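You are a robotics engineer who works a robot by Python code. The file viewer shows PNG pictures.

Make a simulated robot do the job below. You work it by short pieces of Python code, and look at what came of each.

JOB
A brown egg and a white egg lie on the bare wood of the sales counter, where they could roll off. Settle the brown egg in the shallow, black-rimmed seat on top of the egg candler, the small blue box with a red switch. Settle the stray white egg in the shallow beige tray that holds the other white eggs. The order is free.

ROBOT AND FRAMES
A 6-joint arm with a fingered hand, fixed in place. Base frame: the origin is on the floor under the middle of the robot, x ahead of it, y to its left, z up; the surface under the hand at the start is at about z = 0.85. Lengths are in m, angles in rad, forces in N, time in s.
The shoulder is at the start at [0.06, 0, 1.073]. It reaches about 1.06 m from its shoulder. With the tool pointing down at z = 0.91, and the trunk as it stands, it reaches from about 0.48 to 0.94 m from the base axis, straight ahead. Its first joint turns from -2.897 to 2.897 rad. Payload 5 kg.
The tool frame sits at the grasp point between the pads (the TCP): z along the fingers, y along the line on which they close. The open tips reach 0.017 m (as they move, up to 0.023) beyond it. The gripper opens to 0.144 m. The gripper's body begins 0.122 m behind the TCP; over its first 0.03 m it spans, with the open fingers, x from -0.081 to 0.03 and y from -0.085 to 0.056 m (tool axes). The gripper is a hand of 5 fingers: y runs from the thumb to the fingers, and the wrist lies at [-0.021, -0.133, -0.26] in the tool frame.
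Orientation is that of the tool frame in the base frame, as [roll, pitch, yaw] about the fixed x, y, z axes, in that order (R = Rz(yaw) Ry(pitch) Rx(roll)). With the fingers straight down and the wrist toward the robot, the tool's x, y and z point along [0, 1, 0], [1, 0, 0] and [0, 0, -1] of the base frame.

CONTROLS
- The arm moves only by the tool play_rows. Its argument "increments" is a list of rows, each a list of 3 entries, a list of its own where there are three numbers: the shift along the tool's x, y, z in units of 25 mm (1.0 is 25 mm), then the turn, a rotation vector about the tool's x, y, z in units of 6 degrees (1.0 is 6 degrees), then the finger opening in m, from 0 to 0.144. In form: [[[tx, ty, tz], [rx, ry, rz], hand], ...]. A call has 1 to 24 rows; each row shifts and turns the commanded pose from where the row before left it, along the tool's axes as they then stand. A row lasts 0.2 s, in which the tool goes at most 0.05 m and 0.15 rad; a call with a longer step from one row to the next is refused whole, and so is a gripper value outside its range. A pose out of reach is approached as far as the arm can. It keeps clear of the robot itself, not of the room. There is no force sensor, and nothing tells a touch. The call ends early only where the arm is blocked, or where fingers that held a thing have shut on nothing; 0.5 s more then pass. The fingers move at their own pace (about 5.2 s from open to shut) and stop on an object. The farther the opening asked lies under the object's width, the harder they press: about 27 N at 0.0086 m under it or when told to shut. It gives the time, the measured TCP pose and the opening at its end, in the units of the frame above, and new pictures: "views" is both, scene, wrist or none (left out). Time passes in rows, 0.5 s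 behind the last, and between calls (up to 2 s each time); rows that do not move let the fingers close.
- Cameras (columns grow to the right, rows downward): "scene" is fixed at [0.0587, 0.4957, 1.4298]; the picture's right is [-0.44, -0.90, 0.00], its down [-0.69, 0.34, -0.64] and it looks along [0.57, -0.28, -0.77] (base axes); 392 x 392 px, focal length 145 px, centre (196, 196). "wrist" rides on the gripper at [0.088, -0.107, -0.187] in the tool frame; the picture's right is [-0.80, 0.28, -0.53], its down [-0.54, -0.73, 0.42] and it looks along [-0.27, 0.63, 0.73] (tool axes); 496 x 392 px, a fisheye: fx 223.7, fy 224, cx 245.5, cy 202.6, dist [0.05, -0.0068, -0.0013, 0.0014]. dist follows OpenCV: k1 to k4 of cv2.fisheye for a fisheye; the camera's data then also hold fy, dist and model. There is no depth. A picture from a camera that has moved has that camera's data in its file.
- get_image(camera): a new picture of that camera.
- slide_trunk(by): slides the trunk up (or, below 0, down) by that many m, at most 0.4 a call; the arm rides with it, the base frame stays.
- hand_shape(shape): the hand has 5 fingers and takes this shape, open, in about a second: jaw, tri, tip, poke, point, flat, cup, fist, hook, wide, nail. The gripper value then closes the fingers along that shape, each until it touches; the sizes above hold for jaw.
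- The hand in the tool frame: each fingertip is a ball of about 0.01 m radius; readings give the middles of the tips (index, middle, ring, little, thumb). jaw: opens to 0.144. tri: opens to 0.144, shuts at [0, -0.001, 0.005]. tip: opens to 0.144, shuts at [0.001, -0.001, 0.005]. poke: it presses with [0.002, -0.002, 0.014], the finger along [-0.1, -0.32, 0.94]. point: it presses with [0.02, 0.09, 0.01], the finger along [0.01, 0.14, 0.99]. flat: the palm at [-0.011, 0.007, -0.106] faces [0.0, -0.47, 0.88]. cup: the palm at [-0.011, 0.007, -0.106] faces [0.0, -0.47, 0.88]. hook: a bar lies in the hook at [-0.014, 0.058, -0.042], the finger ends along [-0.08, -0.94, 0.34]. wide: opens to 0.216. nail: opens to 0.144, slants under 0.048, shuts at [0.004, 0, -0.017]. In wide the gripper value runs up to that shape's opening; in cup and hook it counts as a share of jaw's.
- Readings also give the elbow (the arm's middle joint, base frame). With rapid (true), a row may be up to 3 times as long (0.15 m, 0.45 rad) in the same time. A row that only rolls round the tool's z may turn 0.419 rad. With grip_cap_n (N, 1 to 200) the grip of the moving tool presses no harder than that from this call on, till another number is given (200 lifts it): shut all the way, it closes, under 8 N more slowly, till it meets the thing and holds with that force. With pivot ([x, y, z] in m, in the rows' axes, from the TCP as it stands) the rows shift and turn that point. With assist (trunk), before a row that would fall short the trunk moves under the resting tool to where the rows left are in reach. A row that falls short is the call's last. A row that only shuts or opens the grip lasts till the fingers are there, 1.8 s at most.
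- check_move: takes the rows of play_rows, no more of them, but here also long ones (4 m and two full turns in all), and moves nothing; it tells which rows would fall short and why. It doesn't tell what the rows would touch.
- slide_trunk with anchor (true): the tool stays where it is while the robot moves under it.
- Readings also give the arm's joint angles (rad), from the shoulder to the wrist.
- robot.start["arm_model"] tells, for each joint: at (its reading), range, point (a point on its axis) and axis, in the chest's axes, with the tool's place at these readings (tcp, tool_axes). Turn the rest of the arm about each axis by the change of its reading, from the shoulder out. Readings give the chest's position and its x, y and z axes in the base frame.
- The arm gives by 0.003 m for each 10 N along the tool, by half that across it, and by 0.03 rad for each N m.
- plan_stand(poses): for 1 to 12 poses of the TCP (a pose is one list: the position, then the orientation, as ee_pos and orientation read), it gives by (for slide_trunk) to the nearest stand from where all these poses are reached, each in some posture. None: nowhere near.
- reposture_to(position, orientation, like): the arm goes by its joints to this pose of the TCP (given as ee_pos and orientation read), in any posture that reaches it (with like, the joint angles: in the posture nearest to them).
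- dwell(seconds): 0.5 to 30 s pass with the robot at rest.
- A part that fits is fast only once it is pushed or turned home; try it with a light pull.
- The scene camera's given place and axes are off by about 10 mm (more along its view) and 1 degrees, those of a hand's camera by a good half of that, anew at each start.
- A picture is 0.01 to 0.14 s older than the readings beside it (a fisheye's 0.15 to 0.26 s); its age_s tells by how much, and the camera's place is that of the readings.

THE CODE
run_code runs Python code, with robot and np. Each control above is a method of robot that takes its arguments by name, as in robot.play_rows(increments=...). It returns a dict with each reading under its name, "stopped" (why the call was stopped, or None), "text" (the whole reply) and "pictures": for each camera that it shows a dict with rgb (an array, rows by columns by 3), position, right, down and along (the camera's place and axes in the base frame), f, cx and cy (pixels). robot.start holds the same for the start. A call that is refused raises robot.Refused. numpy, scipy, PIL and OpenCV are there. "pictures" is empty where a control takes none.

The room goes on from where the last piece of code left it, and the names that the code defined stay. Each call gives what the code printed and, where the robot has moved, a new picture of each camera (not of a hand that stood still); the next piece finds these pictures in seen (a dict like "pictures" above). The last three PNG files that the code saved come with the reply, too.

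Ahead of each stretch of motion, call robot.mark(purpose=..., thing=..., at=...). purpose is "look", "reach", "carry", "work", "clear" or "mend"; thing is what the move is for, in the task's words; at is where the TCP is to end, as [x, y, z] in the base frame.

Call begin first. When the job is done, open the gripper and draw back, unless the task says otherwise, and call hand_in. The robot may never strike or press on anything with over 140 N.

Request:
begin()

```text
The code runs in /workdir/runs/start0.
t: 0.0
ee_pos: [0.4295, 0.325, 1.1979]
orientation: [3.141, -0.001, 1.572]
finger_gap: 0.1436
shape: jaw
fingertips: [[0.0083, 0.0814, 0.0048], [-0.0162, 0.0816, 0.0063], [-0.0389, 0.0833, -0.0003], [-0.0608, 0.0796, -0.0264], [-0.0005, -0.083, 0.0026]]
joint angles: [-0.906, -0.187, 0.0, 1.778, -0.932, 1.388, 0.628]
elbow: [0.0405, -0.0221, 1.4259]
trunk travel left (down, up): [-0.482, 0.108]
chest position: [-0.0001, 0.0029, 1.0728]
chest axes: [[1.0, 0.0002, -0.0002], [-0.0002, 1.0, -0.0011], [0.0002, 0.0011, 1.0]]
at 0 s; pictures: scene, wrist
```

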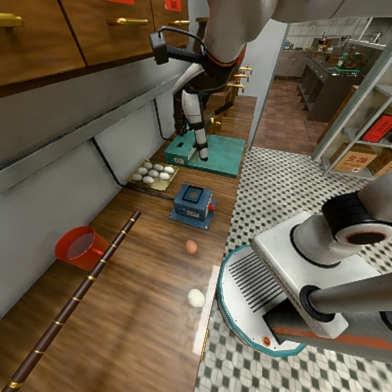

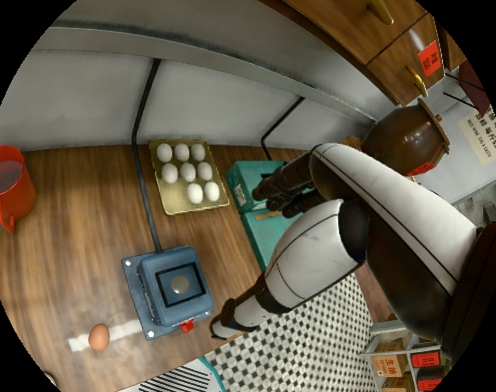

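```python
import numpy as np, cv2
from PIL import Image
s=robot.start
print(s.keys())
for k,v in s.items():
    if k not in('pictures',): print(k, v)
for c,p in s['pictures'].items():
    print(c,{k:v for k,v in p.items() if k!='rgb'})
    im=Image.fromarray(p['rgb']); im.resize((im.width*3,im.height*3),Image.LANCZOS).save(f'{c}0.png')
```

```text
dict_keys(['stopped', 'text', 't', 'ee_pos', 'orientation', 'finger_gap', 'shape', 'fingertips', 'joint angles', 'elbow', 'trunk travel left (down, up)', 'chest position', 'chest axes', 'pictures', 'arm_model'])
stopped None
text t: 0.0
ee_pos: [0.4295, 0.325, 1.1979]
orientation: [3.141, -0.001, 1.572]
finger_gap: 0.1436
shape: jaw
fingertips: [[0.0083, 0.0814, 0.0048], [-0.0162, 0.0816, 0.0063], [-0.0389, 0.0833, -0.0003], [-0.0608, 0.0796, -0.0264], [-0.0005, -0.083, 0.0026]]
joint angles: [-0.906, -0.187, 0.0, 1.778, -0.932, 1.388, 0.628]
elbow: [0.0405, -0.0221, 1.4259]
trunk travel left (down, up): [-0.482, 0.108]
chest position: [-0.0001, 0.0029, 1.0728]
chest axes: [[1.0, 0.0002, -0.0002], [-0.0002, 1.0, -0.0011], [0.0002, 0.0011, 1.0]]
t 0.0
ee_pos [0.4295, 0.325, 1.1979]
orientation [3.141, -0.001, 1.572]
finger_gap 0.1436
shape jaw
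fingertips [[0.0083, 0.0814, 0.0048], [-0.0162, 0.0816, 0.0063], [-0.0389, 0.0833, -0.0003], [-0.0608, 0.0796, -0.0264], [-0.0005, -0.083, 0.0026]]
joint angles [-0.906, -0.187, 0.0, 1.778, -0.932, 1.388, 0.628]
elbow [0.0405, -0.0221, 1.4259]
trunk travel left (down, up) [-0.482, 0.108]
chest position [-0.0001, 0.0029, 1.0728]
chest axes [[1.0, 0.0002, -0.0002], [-0.0002, 1.0, -0.0011], [0.0002, 0.0011, 1.0]]
arm_model {'at': [-0.90652, -0.18727, 0.0, 1.77797, -0.93288, 1.38719, 0.62867], 'range': [[-2.86234, 2.86234], [-1.46608, 2.05949], [0.0, 0.0], [0.03491, 2.56563], [-2.86234, 2.86234], [-2.86234, 2.86234], [-3.00197, 3.00197]], 'point': [[0.0598, -0.001, -0.1714], [0.0597, -0.0012, 0.0003], [0.0475, -0.0168, 0.1045], [0.0428, -0.0231, 0.3551], [0.1242, 0.0808, 0.3917], [0.2961, 0.3005, 0.3864], [0.3382, 0.3006, 0.3305]], 'axis': [[0.0002, 0.0011, -1.0], [-0.7874, 0.6164, 0.0005], [0.0, 0.0, 0.0], [-0.7874, 0.6164, 0.0005], [0.6163, 0.7873, -0.0189], [-0.1061, 0.7015, -0.7047], [0.6016, 0.0016, -0.7988]], 'slides': [False, False, False, False, False, False, False], 'tcp': [0.4293, 0.3223, 0.1262], 'tool_axes': [[-0.0004, 1.0, 0.0017], [1.0, 0.0004, -0.0003], [-0.0003, 0.0017, -1.0]]}
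scene {'position': array([0.0587, 0.4957, 1.4298]), 'right': array([-0.4408, -0.8976,  0.    ]), 'down': array([-0.6905,  0.3391, -0.6389]), 'along': array([ 0.5734, -0.2816, -0.7693]), 'f': 145.3, 'cx': 196.0, 'cy': 196.0, 'age_s': 0.083}
wrist {'position': array([0.3231, 0.4124, 1.3847]), 'right': array([ 0.2846, -0.796 ,  0.5342]), 'down': array([-0.7255, -0.5431, -0.4227]), 'along': array([ 0.6266, -0.2673, -0.7321]), 'f': 223.7, 'cx': 245.5, 'cy': 202.6, 'fy': 224.0, 'dist': array([ 0.05  , -0.0068, -0.0013,  0.0014]), 'model': 'fisheye', 'age_s': 0.205}
at 0 s; pictures: scene0.png, wrist0.png
```

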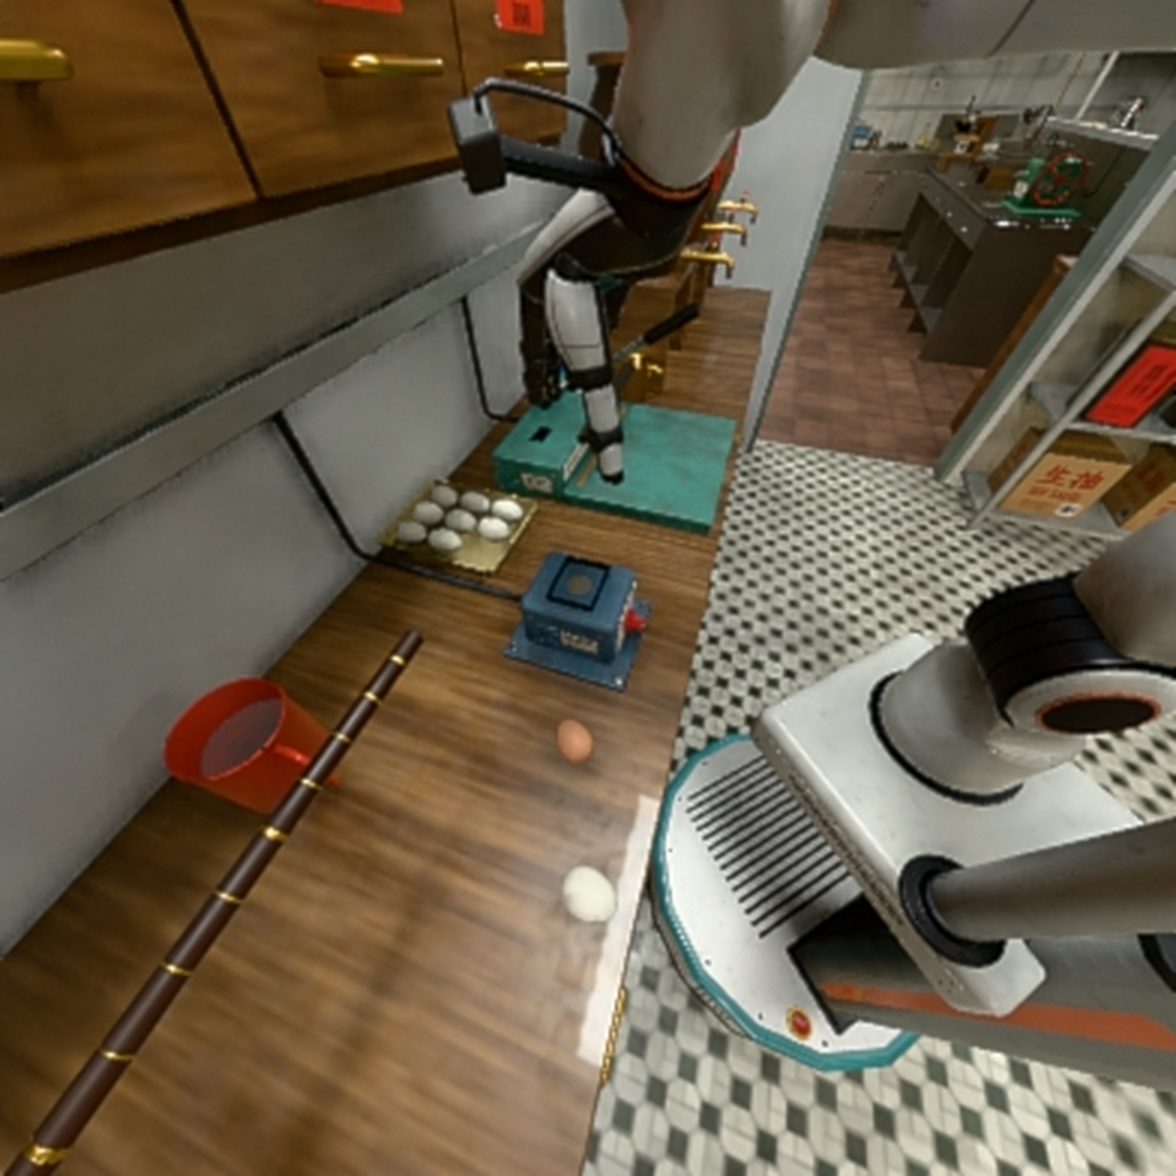

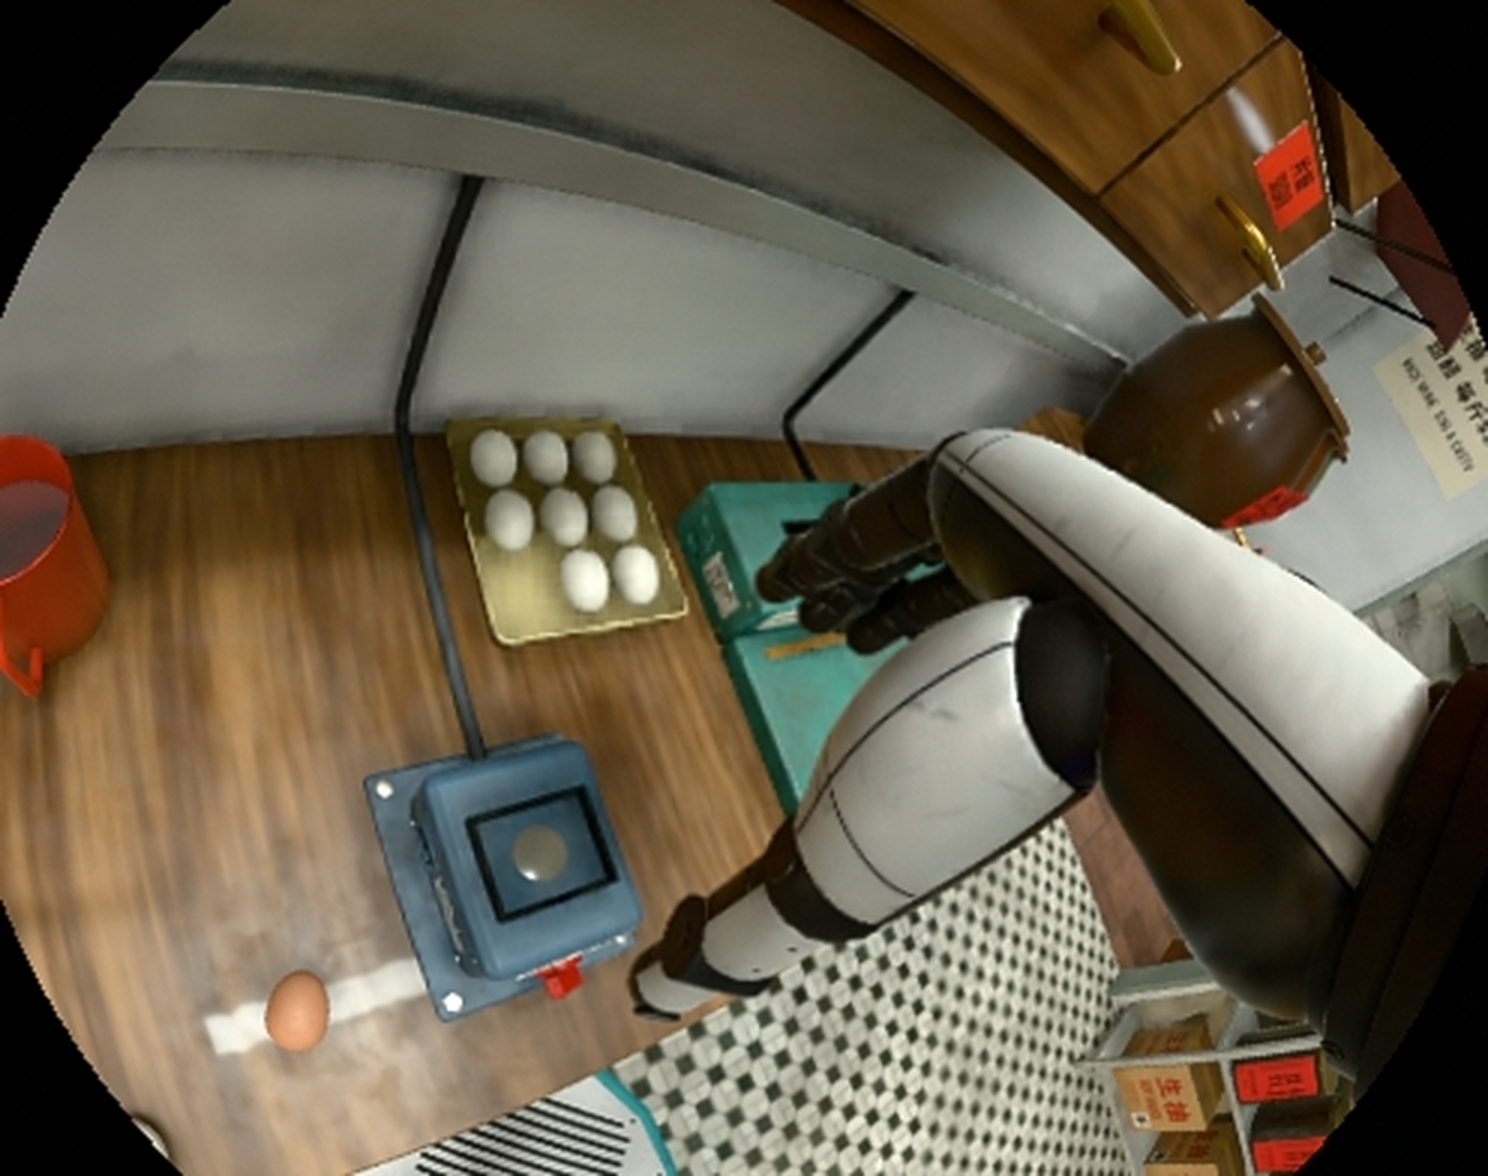

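```python
from scipy.spatial.transform import Rotation as Rot
def camR(p):
    R=np.stack([p['right'],p['down'],p['along']],1).astype(float)
    u,_,vt=np.linalg.svd(R); return u@vt
def ray(p,u,v):
    x=(u-p['cx'])/p['f']; y=(v-p['cy'])/p.get('fy',p['f'])
    if p.get('model')=='fisheye':
        td=np.hypot(x,y); th=td; k=p['dist']
        for _ in range(20):
            th=td/(1+k[0]*th**2+k[1]*th**4+k[2]*th**6+k[3]*th**8)
        d=np.array([x/td*np.sin(th),y/td*np.sin(th),np.cos(th)])
    else:
        d=np.array([x,y,1.]); d/=np.linalg.norm(d)
    return np.array(p['position'],float),camR(p)@d
def proj(p,P):
    P=np.asarray(P,float); q=(P-p['position'])@camR(p)
    if p.get('model')=='fisheye':
        r=np.hypot(q[...,0],q[...,1]); th=np.arctan2(r,q[...,2]); k=p['dist']
        td=th*(1+k[0]*th**2+k[1]*th**4+k[2]*th**6+k[3]*th**8)
        return np.stack([p['cx']+p['f']*td*q[...,0]/r,p['cy']+p['fy']*td*q[...,1]/r],-1)
    return np.stack([p['cx']+p['f']*q[...,0]/q[...,2],p['cy']+p['f']*q[...,1]/q[...,2]],-1)
def onz(p,u,v,z):
    o,d=ray(p,u,v); return o+d*(z-o[2])/d[2]
def tri(rs):
    A=np.zeros((3,3));b=np.zeros(3)
    for o,d in rs:
        M=np.eye(3)-np.outer(d,d);A+=M;b+=M@o
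    X=np.linalg.solve(A,b)
    return X,[np.linalg.norm(np.cross(X-o,d)) for o,d in rs]
def crop(p,u0,v0,u1,v1,k,name):
    im=Image.fromarray(p['rgb']).crop((u0,v0,u1,v1)); im=im.resize((im.width*k,im.height*k),Image.BICUBIC); im.save(name); return im
def topview(p,z,x0,x1,y0,y1,res=0.001,name=None,grid=0.05):
    xs=np.arange(x1,x0,-res); ys=np.arange(y1,y0,-res)
    X,Y=np.meshgrid(xs,ys,indexing='ij')
    uv=proj(p,np.stack([X,Y,np.full_like(X,z)],-1)).astype(np.float32)
    im=cv2.remap(p['rgb'],uv[...,0],uv[...,1],cv2.INTER_CUBIC)
    ov=im.copy()
    for x in np.arange(np.ceil(x0/grid)*grid,x1,grid):
        r=int(round((x1-x)/res)); cv2.line(ov,(0,r),(im.shape[1],r),(0,255,255),1); cv2.putText(im,f'{x:.2f}',(0,r),0,0.4,(255,255,0),1);cv2.putText(ov,f'{x:.2f}',(0,r),0,0.4,(255,255,0),1)
    for y in np.arange(np.ceil(y0/grid)*grid,y1,grid):
        c=int(round((y1-y)/res)); cv2.line(ov,(c,0),(c,im.shape[0]),(0,255,255),1); cv2.putText(im,f'{y:.2f}',(c,12),0,0.4,(255,255,0),1);cv2.putText(ov,f'{y:.2f}',(c,12),0,0.4,(255,255,0),1)
    im=cv2.addWeighted(im,0.7,ov,0.3,0)
    if name: Image.fromarray(im).save(name)
    return im
np.set_printoptions(precision=4,suppress=True)
S0=s['pictures']['scene'];W0=s['pictures']['wrist']
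def f3(u,v): return ((u+.5)/3-.5,(v+.5)/3-.5)
pts={'brown':((574,741),(297,1011)),'lens':((579,583),(541,853)),'screwA':((514,651),(384,789)),'screwB':((619,681),(453,1001)),'switch':((635,622),(561,978)),
'egg_fm':((493,528),(584,580)),'egg_fr':((507,510),(636,574)),'egg_ml':((445,540),(510,520)),'egg_bl':((412,531),(493,458)),'cabletop':((279,416),(475,177))}
for k,(a,b) in pts.items():
    print(k,tri([ray(S0,*f3(*a)),ray(W0,*f3(*b))]))
print(onz(S0,*f3(589,894),0.872))
topview(S0,0.85,0.0,1.0,-0.3,0.9,name='a.png');topview(W0,0.85,0.0,1.0,-0.3,0.9,name='b.png');
```

```text
brown (array([0.2597, 0.4139, 0.8531]), [np.float64(0.004912739651398217), np.float64(0.004912739651398257)])
lens (array([0.4276, 0.325 , 0.956 ]), [np.float64(0.0050964547606720135), np.float64(0.0050964547606720196)])
screwA (array([0.4395, 0.4354, 0.8325]), [np.float64(0.005727552232147402), np.float64(0.0057275522321476235)])
screwB (array([0.3177, 0.3138, 0.8391]), [np.float64(0.0042593580975994975), np.float64(0.004259358097599493)])
switch (array([0.3643, 0.2641, 0.9029]), [np.float64(0.0053435611711024995), np.float64(0.005343561171102491)])
egg_fm (array([0.6908, 0.3816, 0.8674]), [np.float64(0.005815475598592245), np.float64(0.005815475598592289)])
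egg_fr (array([0.7336, 0.3399, 0.8639]), [np.float64(0.0052320216231187605), np.float64(0.005232021623118772)])
egg_ml (array([0.709 , 0.4715, 0.8572]), [np.float64(0.0057631471619305165), np.float64(0.005763147161930504)])
egg_bl (array([0.7597, 0.5226, 0.8581]), [np.float64(0.005251411354889006), np.float64(0.00525141135488899)])
cabletop (array([0.7524, 0.6273, 1.1192]), [np.float64(0.0025475093846627755), np.float64(0.0025475093846626285)])
[0.1001 0.4754 0.872 ]
at 0 s; pictures: a.png, b.png
```

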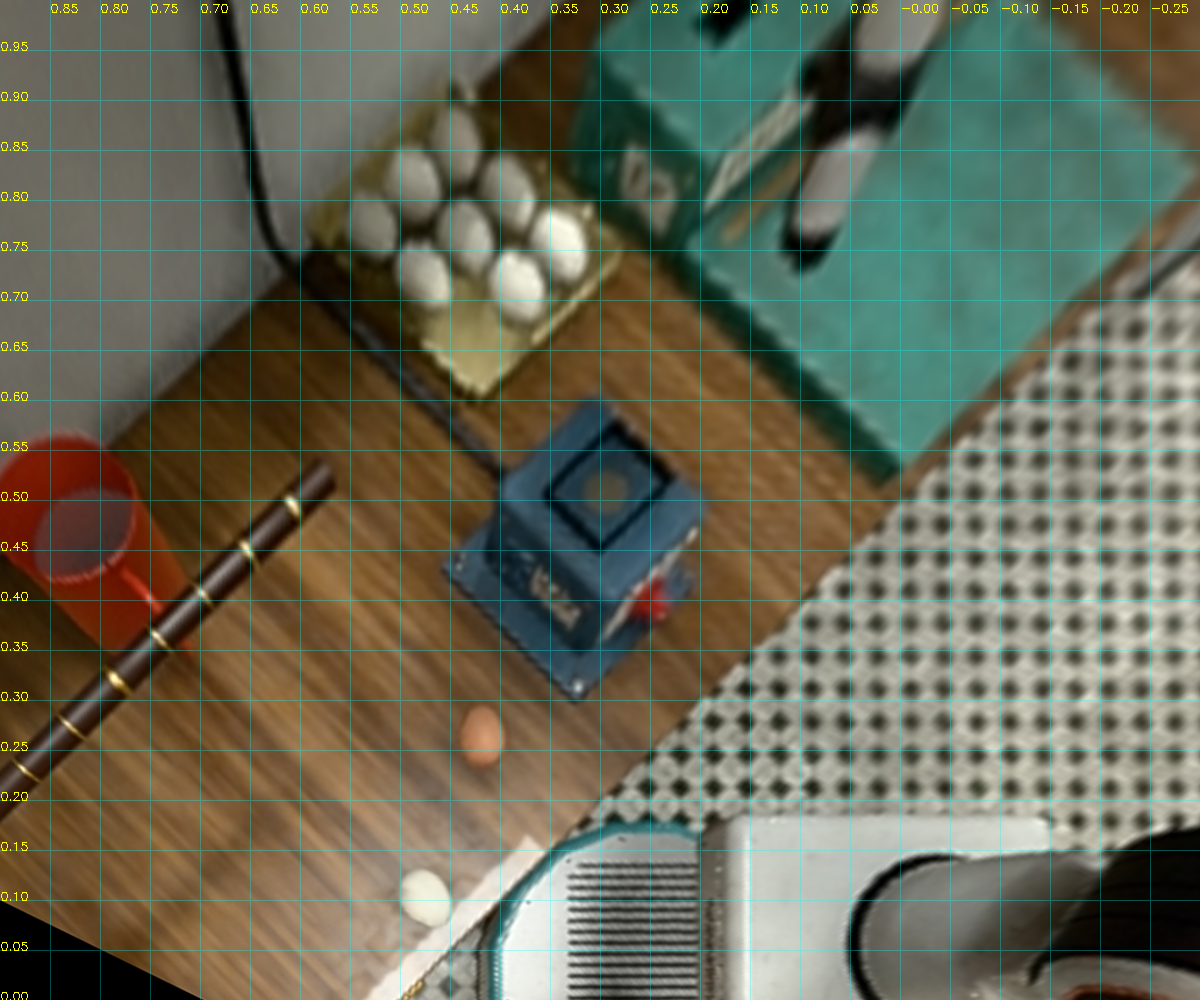

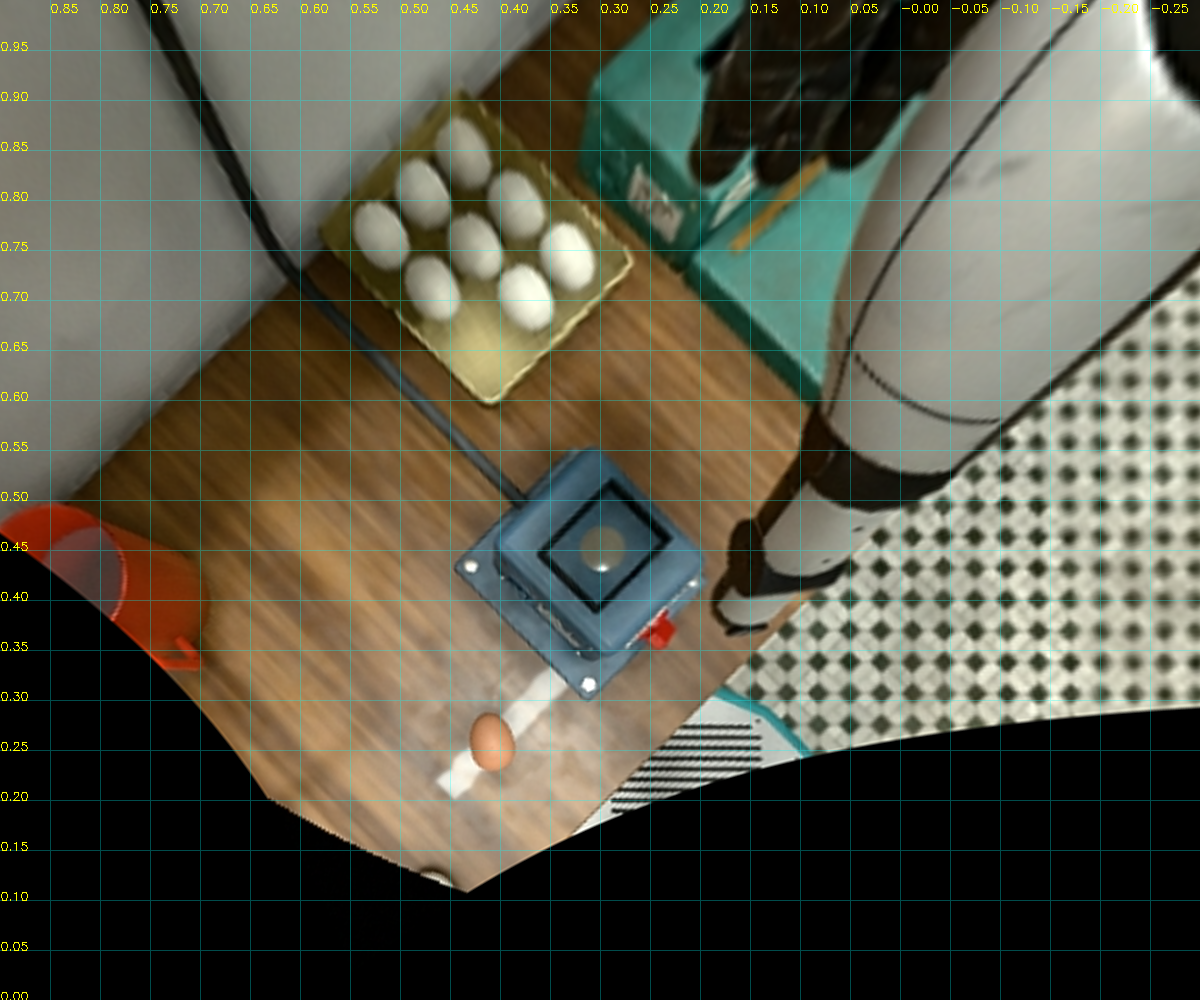

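```python
a=crop(S0,170,230,220,320,10,'a.png')
crop(W0,70,235,230,365,7,'b.png')
crop(W0,140,130,240,225,10,'c.png')
o,d=ray(S0,*f3(416,634))
for z in np.arange(0.9,1.42,0.04):
    P=o+d*(z-o[2])/d[2]; print(P,proj(W0,P), 'dia',6.5/145.3*((P-o)@S0['along']))
```

```text
[0.4882 0.5652 0.9   ] [ 91.466  203.5727] dia 0.028373773724528643
[0.4558 0.56   0.94  ] [ 83.0164 208.5345] dia 0.026231548452763553
[0.4233 0.5547 0.98  ] [ 72.757  214.6936] dia 0.02408932318099846
[0.3909 0.5495 1.02  ] [ 60.1082 222.4988] dia 0.02194709790923337
[0.3585 0.5442 1.06  ] [ 44.2639 232.6241] dia 0.019804872637468277
[0.3261 0.539  1.1   ] [ 24.1199 246.0978] dia 0.01766264736570318
[0.2936 0.5337 1.14  ] [ -1.7685 264.496 ] dia 0.015520422093938087
[0.2612 0.5285 1.18  ] [-35.1246 290.2005] dia 0.013378196822172991
[0.2288 0.5232 1.22  ] [-77.9675 326.7941] dia 0.011235971550407897
[0.1964 0.518  1.26  ] [-134.4401  380.5168] dia 0.009093746278642803
[0.1639 0.5127 1.3   ] [-217.3531  465.8505] dia 0.006951521006877709
[0.1315 0.5075 1.34  ] [-349.1312  613.2032] dia 0.004809295735112615
[0.0991 0.5022 1.38  ] [-534.6653  858.8137] dia 0.0026670704633475193
at 0 s; pictures: a.png, b.png, c.png
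```

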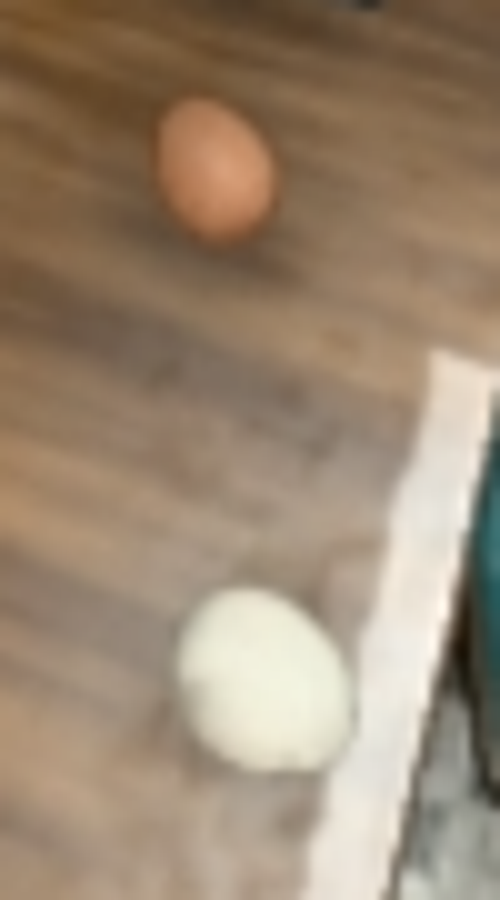

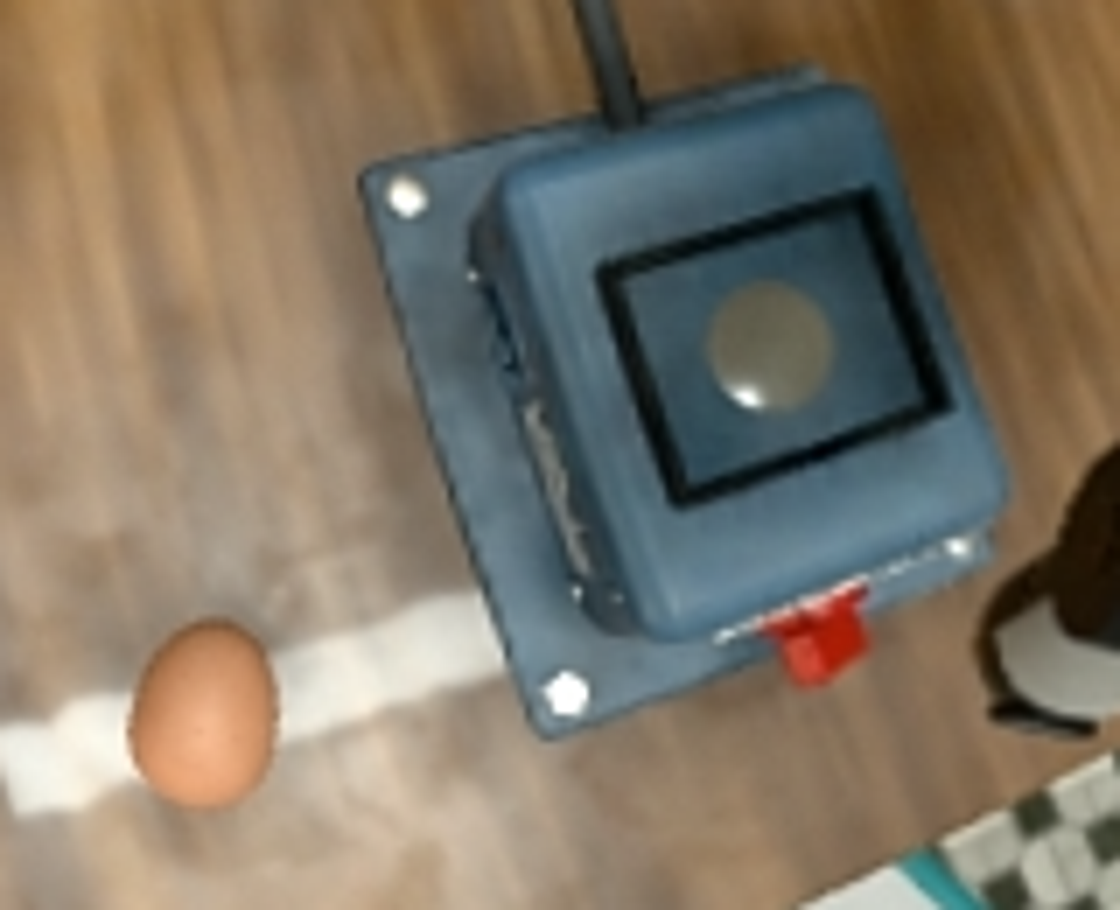

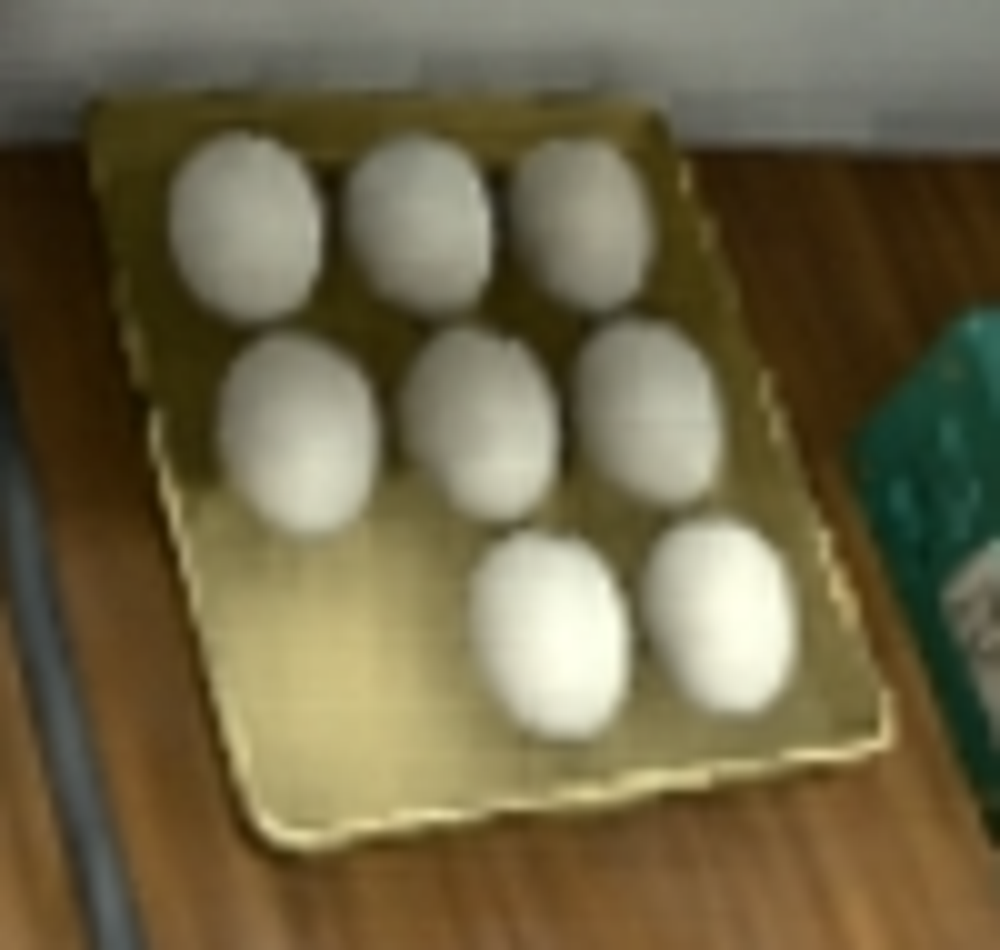

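```python
from scipy.optimize import least_squares
from scipy.ndimage import map_coordinates
def contour(p,c,rmin,rmax,feat,n=48):
    img=feat(p['rgb'].astype(float)); out=[]
    for a in np.linspace(0,2*np.pi,n,endpoint=False):
        r=np.arange(rmin,rmax,0.1); u=c[0]+r*np.cos(a); v=c[1]+r*np.sin(a)
        val=map_coordinates(img,[v,u],order=3,mode='nearest'); g=np.gradient(val); i=np.argmin(g); out.append((u[i],v[i]))
    return np.array(out)
def ell_res(p,C,X,h,a,b):
    ax=np.array([np.cos(h),np.sin(h),0]); M=np.eye(3)/b+(1/a-1/b)*np.outer(ax,ax); r=[]
    for u,v in C:
        o,d=ray(p,u,v); o2=M@(o-X); d2=M@d; d2/=np.linalg.norm(d2); r.append((np.linalg.norm(np.cross(o2,d2))-1)*b)
    return np.array(r)
def fit1(p,C,z,h0=0.):
    X0=onz(p,*C.mean(0),z)
    f=lambda q: ell_res(p,C,np.array([q[0],q[1],z]),q[2],q[3],q[4])*1000
    r=least_squares(f,[X0[0],X0[1],h0,0.028,0.021],loss='soft_l1',f_scale=0.5,x_scale=[.001,.001,.1,.001,.001]); return r.x,np.degrees(r.x[2]),np.std(r.fun)
def show(p,box,k,name,ptsets=()):
    im=np.array(Image.fromarray(p['rgb']).crop(box).resize(((box[2]-box[0])*k,(box[3]-box[1])*k),Image.BICUBIC))
    for C,col in ptsets:
        for u,v in np.atleast_2d(C): cv2.circle(im,(int((u-box[0]+.5)*k),int((v-box[1]+.5)*k)),2,col,-1)
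    Image.fromarray(im).save(name)
red=lambda im: im[...,0]-0.5*(im[...,1]+im[...,2])
grn=lambda im: im[...,1]
Cb=contour(W0,f3(297,1011),6,18,red); print(fit1(W0,Cb,0.865))
Cbs=contour(S0,f3(574,741),3,10,lambda im:im[...,0]); print(fit1(S0,Cbs,0.865))
Cws=contour(S0,f3(589,894),4,12,grn); print(fit1(S0,Cws,0.865,0.5))
show(W0,(75,315,125,360),14,'a.png',[(Cb,(0,255,0))]); show(S0,(170,230,220,320),10,'b.png',[(Cbs,(0,255,0)),(Cws,(0,0,255))])
AM=s['arm_model']
def fk(q,chest=np.array(s['chest position'])):
    R=np.eye(3);t=np.zeros(3);P=[]
    for i in range(7):
        pt=np.array(AM['point'][i]);ax=np.array(AM['axis'][i]); P.append(R@pt+t+chest)
        if np.linalg.norm(ax)<.5: continue
        Ri=Rot.from_rotvec(ax/np.linalg.norm(ax)*(q[i]-AM['at'][i])).as_matrix()
        t=t+R@(pt-Ri@pt); R=R@Ri
    return R@np.array(AM['tcp'])+t+chest, R@np.array(AM['tool_axes']).T, np.array(P)
def ik(p,R,q0,chest=np.array(s['chest position'])):
    idx=[0,1,3,4,5,6]
    def f(x):
        q=np.zeros(7);q[idx]=x;pp,RR,_=fk(q,chest); return np.r_[pp-p,0.3*Rot.from_matrix(RR@R.T).as_rotvec()]
    rg=np.array(AM['range'])[idx]
    r=least_squares(f,np.clip(np.array(q0)[idx],rg[:,0]+1e-4,rg[:,1]-1e-4),bounds=(rg[:,0],rg[:,1])); q=np.zeros(7);q[idx]=r.x; return q,np.linalg.norm(r.fun)
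def Rdown(hdeg,tx=0,ty=0):
    h=np.radians(hdeg); y=np.array([np.cos(h),np.sin(h),0]); z=np.array([0,0,-1.]); 
    return np.stack([np.cross(y,z),y,z],1)@Rot.from_rotvec(np.radians([tx,ty,0])).as_matrix()
q=s['joint angles']
for p,h in [((0.26,0.41,0.98),90),((0.26,0.41,0.87),95),((0.43,0.325,0.98),45),((0.1,0.475,1.0),125),((0.1,0.475,0.87),125),((0.65,0.42,0.88),0),((0.65,0.42,0.88),-45),((0.65,0.42,0.88),45),((0.65,0.42,0.88),90),((0.65,0.42,0.88),135)]:
    qq,e=ik(np.array(p),Rdown(h),q); print(p,h,qq,round(e,4),fk(qq)[2][[3,5]].ravel())
```

```text
(array([0.2595, 0.4087, 0.1987, 0.0281, 0.0211]), np.float64(11.386718734706193), np.float64(0.6576105913518282))
(array([0.2588, 0.4199, 0.0905, 0.027 , 0.0203]), np.float64(5.185832408288414), np.float64(0.601408283787159))
(array([0.1013, 0.4755, 0.5859, 0.0285, 0.0224]), np.float64(33.56879800898122), np.float64(0.6040411982713954))
(0.26, 0.41, 0.98) 90 [-0.8925 -0.1467  0.      2.2887  0.5531  0.6958 -1.3902] 0.0 [ 0.0515 -0.0087  1.4287  0.2813  0.2767  1.2402]
(0.26, 0.41, 0.87) 95 [-0.8717  0.0918  0.      2.3611  1.0281  0.5566 -1.942 ] 0.0 [0.1055 0.056  1.4218 0.2929 0.2791 1.1302]
(0.43, 0.325, 0.98) 45 [-0.6339 -0.1237  0.      2.2661  0.1434  0.4287 -0.4655] 0.0 [ 0.0557 -0.0015  1.4289  0.3508  0.2157  1.2402]
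(0.1, 0.475, 1.0) 125 [-1.228  -0.0439  0.      2.1308  0.5063  0.9332 -1.6694] 0.0 [0.0675 0.0236 1.4282 0.1939 0.3781 1.2602]
(0.1, 0.475, 0.87) 125 [-1.228   0.1786  0.      2.2491  0.9065  0.6837 -2.0227] 0.0 [0.0936 0.0968 1.4143 0.1939 0.3781 1.1302]
(0.65, 0.42, 0.88) 0 [-0.7151  0.6375  0.      1.5193 -0.9442  0.7082  1.0864] 0.0 [0.2423 0.1601 1.3342 0.5167 0.3987 1.1402]
(0.65, 0.42, 0.88) -45 [-0.8021  0.8902  0.      1.0853 -1.1199  1.4986  1.3997] 0.0 [0.2678 0.2169 1.2655 0.5407 0.4992 1.1402]
(0.65, 0.42, 0.88) 45 [-0.5436  0.6167  0.      1.5536  0.3017  0.4263 -0.6874] 0.0 [0.262  0.1238 1.3391 0.5708 0.3107 1.1402]
(0.65, 0.42, 0.88) 90 [-0.436   0.8329  0.      1.1855  0.4235  1.1234 -1.8215] 0.0 [0.3207 0.1232 1.2822 0.6713 0.2867 1.1402]
(0.65, 0.42, 0.88) 135 [-0.4503  1.3729  0.      0.2053 -1.7663 -2.1697  2.0501] 0.0091 [0.3788 0.156  1.1044 0.7484 0.3347 1.1407]
at 0 s; pictures: a.png, b.png
```

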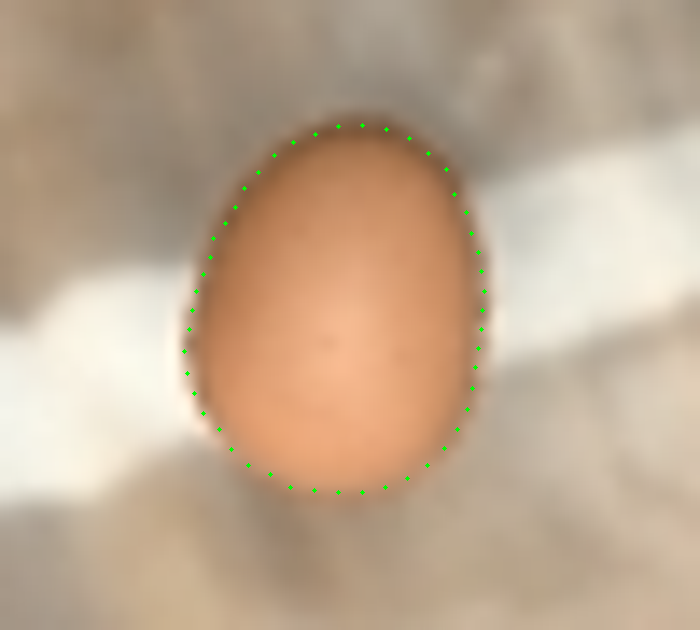

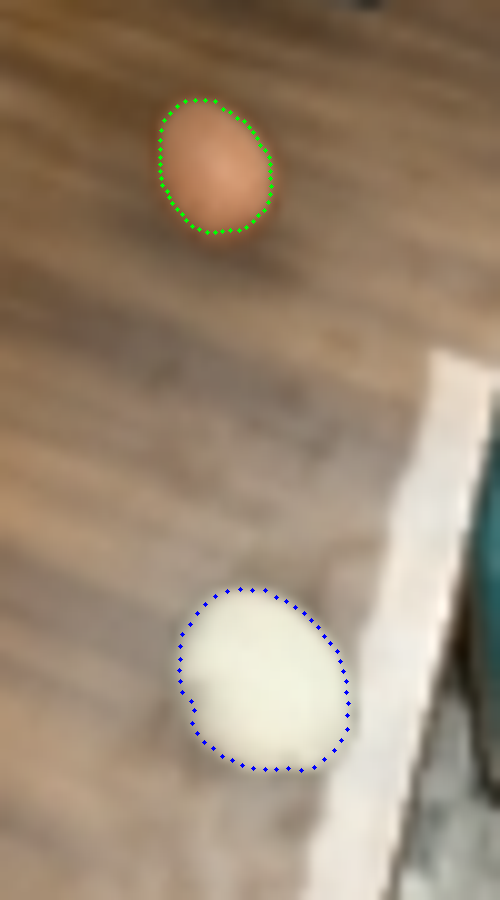

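```python
from scipy.spatial.transform import Slerp
from scipy.interpolate import CubicSpline, PchipInterpolator
def Rof(r): return Rot.from_euler('xyz',r['orientation']).as_matrix()
cmd={'p':np.array(s['ee_pos']),'R':Rof(s),'g':0.144}
LOG=[dict(r=s,pics=s['pictures'])]
def rows_from(poses):
    p,R=cmd['p'],cmd['R'];rows=[]
    for pp,RR,g in poses:
        rows.append([(R.T@(pp-p)/0.025).tolist(),(Rot.from_matrix(R.T@RR).as_rotvec()/np.radians(6)).tolist(),float(g)]);p,R=pp,RR
    return rows
def bez(P,t):
    P=[np.array(x,float) for x in P]
    while len(P)>1: P=[a*(1-t)+b*t for a,b in zip(P[:-1],P[1:])]
    return P[0]
def path(ctrl,R1,g,n,ease=0.6,rspan=(0,1)):
    P=[cmd['p']]+list(ctrl); sl=Slerp([0,1],Rot.from_matrix([cmd['R'],R1])); out=[]
    for i in range(1,n+1):
        t=i/n; t=(1-ease)*t+ease*(3*t*t-2*t**3)
        out.append((bez(P,t),sl(np.clip((t-rspan[0])/(rspan[1]-rspan[0]),0,1)).as_matrix(),g))
    return out
def info(poses):
    rows=rows_from(poses); print('max step',max(np.linalg.norm(r[0]) for r in rows)*.025,'max turn',max(np.linalg.norm(r[1]) for r in rows)*np.radians(6))
    print(robot.check_move(increments=rows)['text'])
def play(poses,views='both',**kw):
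    r=robot.play_rows(increments=rows_from(poses),**({'views':views} if views else {}),**kw)
    cmd['p'],cmd['R'],cmd['g']=poses[-1]
    print(r['text']); print('stopped',r['stopped'],'err',np.array(r['ee_pos'])-cmd['p'],Rot.from_matrix(Rof(r)@cmd['R'].T).as_rotvec())
    LOG.append(dict(r=r,pics=r['pictures'])); return r
robot.mark(purpose='reach',thing='brown egg',at=[0.26,0.411,0.87])
r=robot.hand_shape(shape='tri'); print(r['text'])
ps=path([(0.33,0.375,1.085)],Rdown(55),0.08,11)
info(ps)
r=play(ps,views=None)
```

```text
t: 0.9
ee_pos: [0.4293, 0.3253, 1.1983]
orientation: [3.141, 0.001, 1.572]
finger_gap: 0.1437
shape: tri
fingertips: [[0.0128, 0.0808, 0.0051], [-0.0127, 0.0828, 0.0063], [-0.037, -0.0104, -0.0767], [-0.0523, -0.0125, -0.0811], [-0.0005, -0.083, 0.0026]]
joint angles: [-0.908, -0.185, 0.0, 1.775, -0.935, 1.391, 0.628]
elbow: [0.045, -0.0215, 1.4264]
trunk travel left (down, up): [-0.482, 0.108]
chest position: [-0.0002, 0.0029, 1.0728]
chest axes: [[1.0, 0.0, -0.0002], [0.0, 1.0, -0.0011], [0.0002, 0.0011, 1.0]]
max step 0.018705173974461874 max turn 0.11308816887379762
every row is in reach
fingertips at the last pose, as now bent (base frame): [[0.366, 0.447, 1.08], [0.388, 0.433, 1.079], [0.354, 0.343, 1.161], [0.365, 0.333, 1.166], [0.282, 0.306, 1.082]]
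t: 4.3
ee_pos: [0.3306, 0.3752, 1.0841]
orientation: [-3.14, -0.003, 2.532]
finger_gap: 0.0796
shape: tri
fingertips: [[0.0117, 0.0503, 0.0068], [-0.0128, 0.0501, 0.0045], [-0.0346, -0.0095, -0.0789], [-0.0521, -0.0115, -0.0872], [-0.0003, -0.0519, 0.0041]]
joint angles: [-0.869, -0.328, 0.0, 2.176, -0.099, 0.756, -0.346]
elbow: [0.0124, -0.0578, 1.4181]
joints allow a turn about the tool's z of: [4.014, -1.92]
trunk travel left (down, up): [-0.482, 0.108]
chest position: [-0.0004, 0.0027, 1.0728]
chest axes: [[1.0, 0.0, 0.0], [0.0, 1.0, -0.001], [0.0, 0.001, 1.0]]
stopped None err [ 0.0006  0.0002 -0.0009] [0.0004 0.0034 0.0013]
at 4 s; pictures: scene, wrist
```

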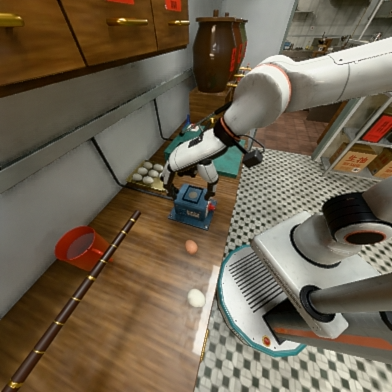

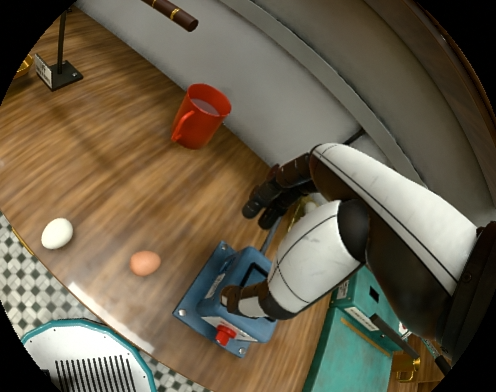

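```python
W1=seen['wrist'];S1=seen['scene'];LOG[-1]['pics']=dict(seen)
print({k:v for k,v in W1.items() if k!='rgb'})
print('rod',tri([ray(S0,*f3(416,634)),ray(W1,195,25)]))
Cb1=contour(W1,(145,263),6,20,red); print(fit1(W1,Cb1,0.865))
Cw1=contour(W1,(57,233),6,22,grn); print(fit1(W1,Cw1,0.865,0.5))
print(tri([ray(W0,*Cb.mean(0)),ray(W1,*Cb1.mean(0))]))
print(tri([ray(S0,*Cws.mean(0)),ray(W1,*Cw1.mean(0))]))
show(W1,(30,200,180,290),8,'a.png',[(Cb1,(0,255,0)),(Cw1,(0,0,255))])
show(W1,(165,230,295,365),8,'b.png')
show(S1,(160,175,225,235),16,'c.png')
```

```text
{'position': array([0.198 , 0.3354, 1.271 ]), 'right': array([ 0.8171, -0.2221,  0.5321]), 'down': array([ 0.0299, -0.9052, -0.4238]), 'along': array([ 0.5759,  0.3622, -0.733 ]), 'f': 223.7, 'cx': 245.5, 'cy': 202.6, 'fy': 224.0, 'dist': array([ 0.05  , -0.0068, -0.0013,  0.0014]), 'model': 'fisheye', 'age_s': 0.221}
rod (array([0.2427, 0.5254, 1.204 ]), [np.float64(0.0007665274396015826), np.float64(0.0007665274396014794)])
(array([0.2645, 0.4109, 0.2185, 0.0289, 0.0215]), np.float64(12.519032188293563), np.float64(0.6394615335004927))
(array([0.1102, 0.466 , 0.6887, 0.0309, 0.0225]), np.float64(39.45756027742834), np.float64(0.5533277295865997))
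(array([0.262 , 0.4084, 0.8803]), [np.float64(0.000841431202905237), np.float64(0.0008414312029052992)])
(array([0.1034, 0.4749, 0.836 ]), [np.float64(0.0007819019007045088), np.float64(0.0007819019007044213)])
at 4 s; pictures: a.png, b.png, c.png
```

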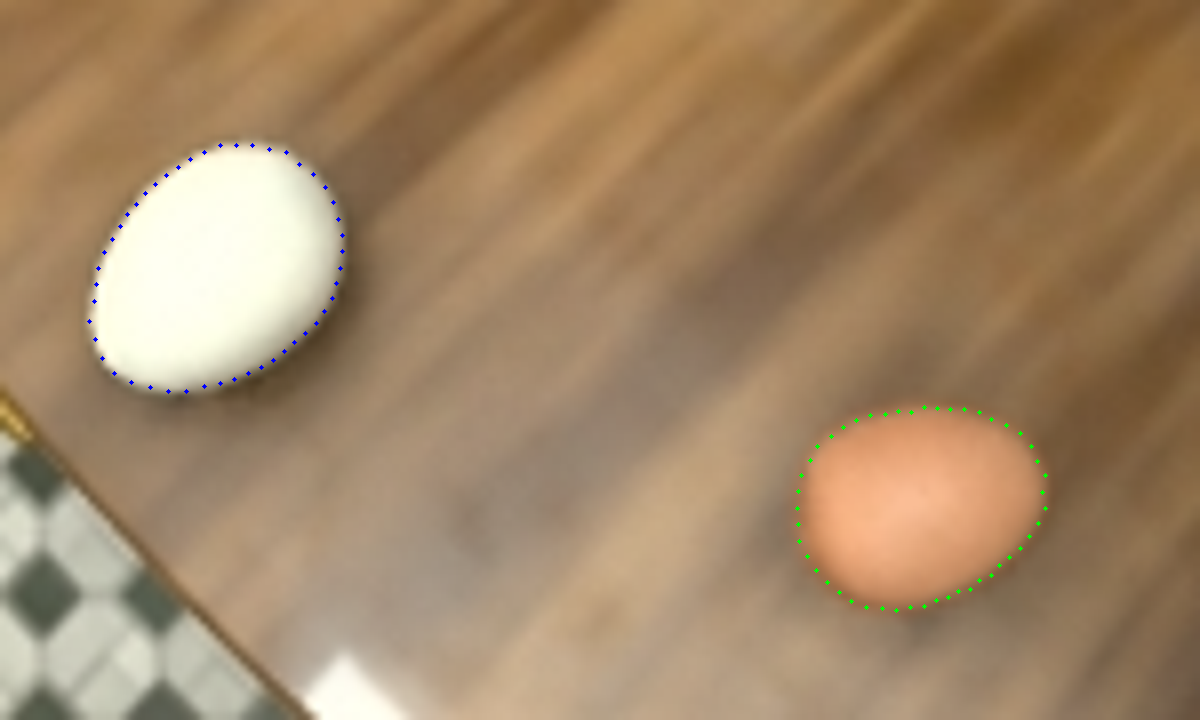

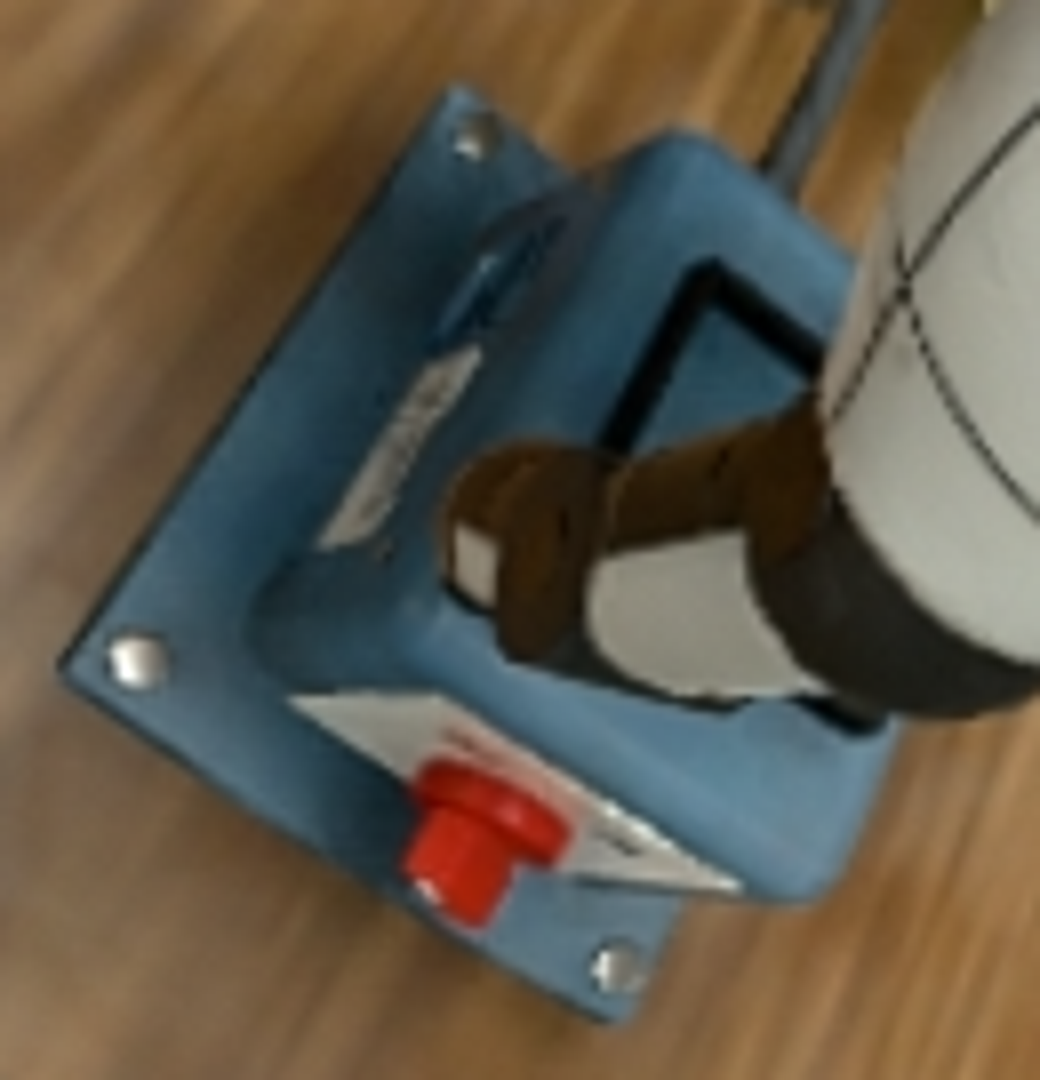

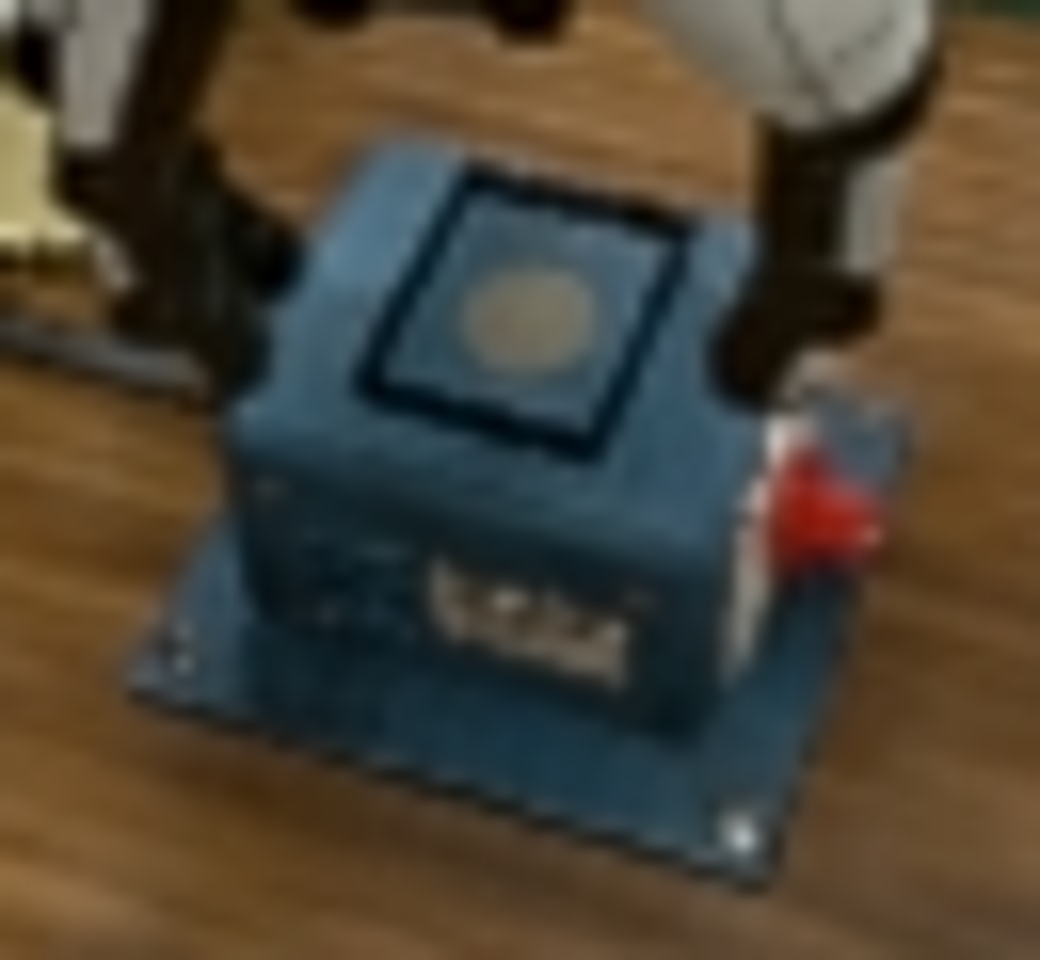

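```python
ps=path([(0.268,0.406,1.01),(0.262,0.409,0.935)],Rdown(102),0.066,10)
info(ps)
r=play(ps,views=None)
```

```text
max step 0.022148809396848525 max turn 0.10565525159872872
every row is in reach
fingertips at the last pose, as now bent (base frame): [[0.24, 0.454, 0.93], [0.264, 0.459, 0.931], [0.298, 0.405, 1.015], [0.315, 0.407, 1.024], [0.273, 0.357, 0.932]]
t: 7.2
ee_pos: [0.2617, 0.4088, 0.935]
orientation: [-3.136, -0.002, -2.937]
finger_gap: 0.0647
shape: tri
fingertips: [[0.012, 0.0437, 0.0061], [-0.0127, 0.0432, 0.0053], [-0.0349, -0.0104, -0.0782], [-0.0521, -0.0115, -0.0872], [0.0001, -0.0441, 0.005]]
joint angles: [-0.843, -0.012, 0.0, 2.271, 0.688, 0.778, -1.794]
elbow: [0.0829, 0.025, 1.4255]
joints allow a turn about the tool's z of: [0.349, -1.396]
trunk travel left (down, up): [-0.482, 0.108]
chest position: [-0.0002, 0.0031, 1.0728]
chest axes: [[1.0, 0.0, -0.0002], [0.0, 1.0, -0.0013], [0.0002, 0.0013, 1.0]]
stopped None err [-0.0003 -0.0002  0.    ] [-0.0059  0.0008 -0.0048]
at 7 s; pictures: scene, wrist
```

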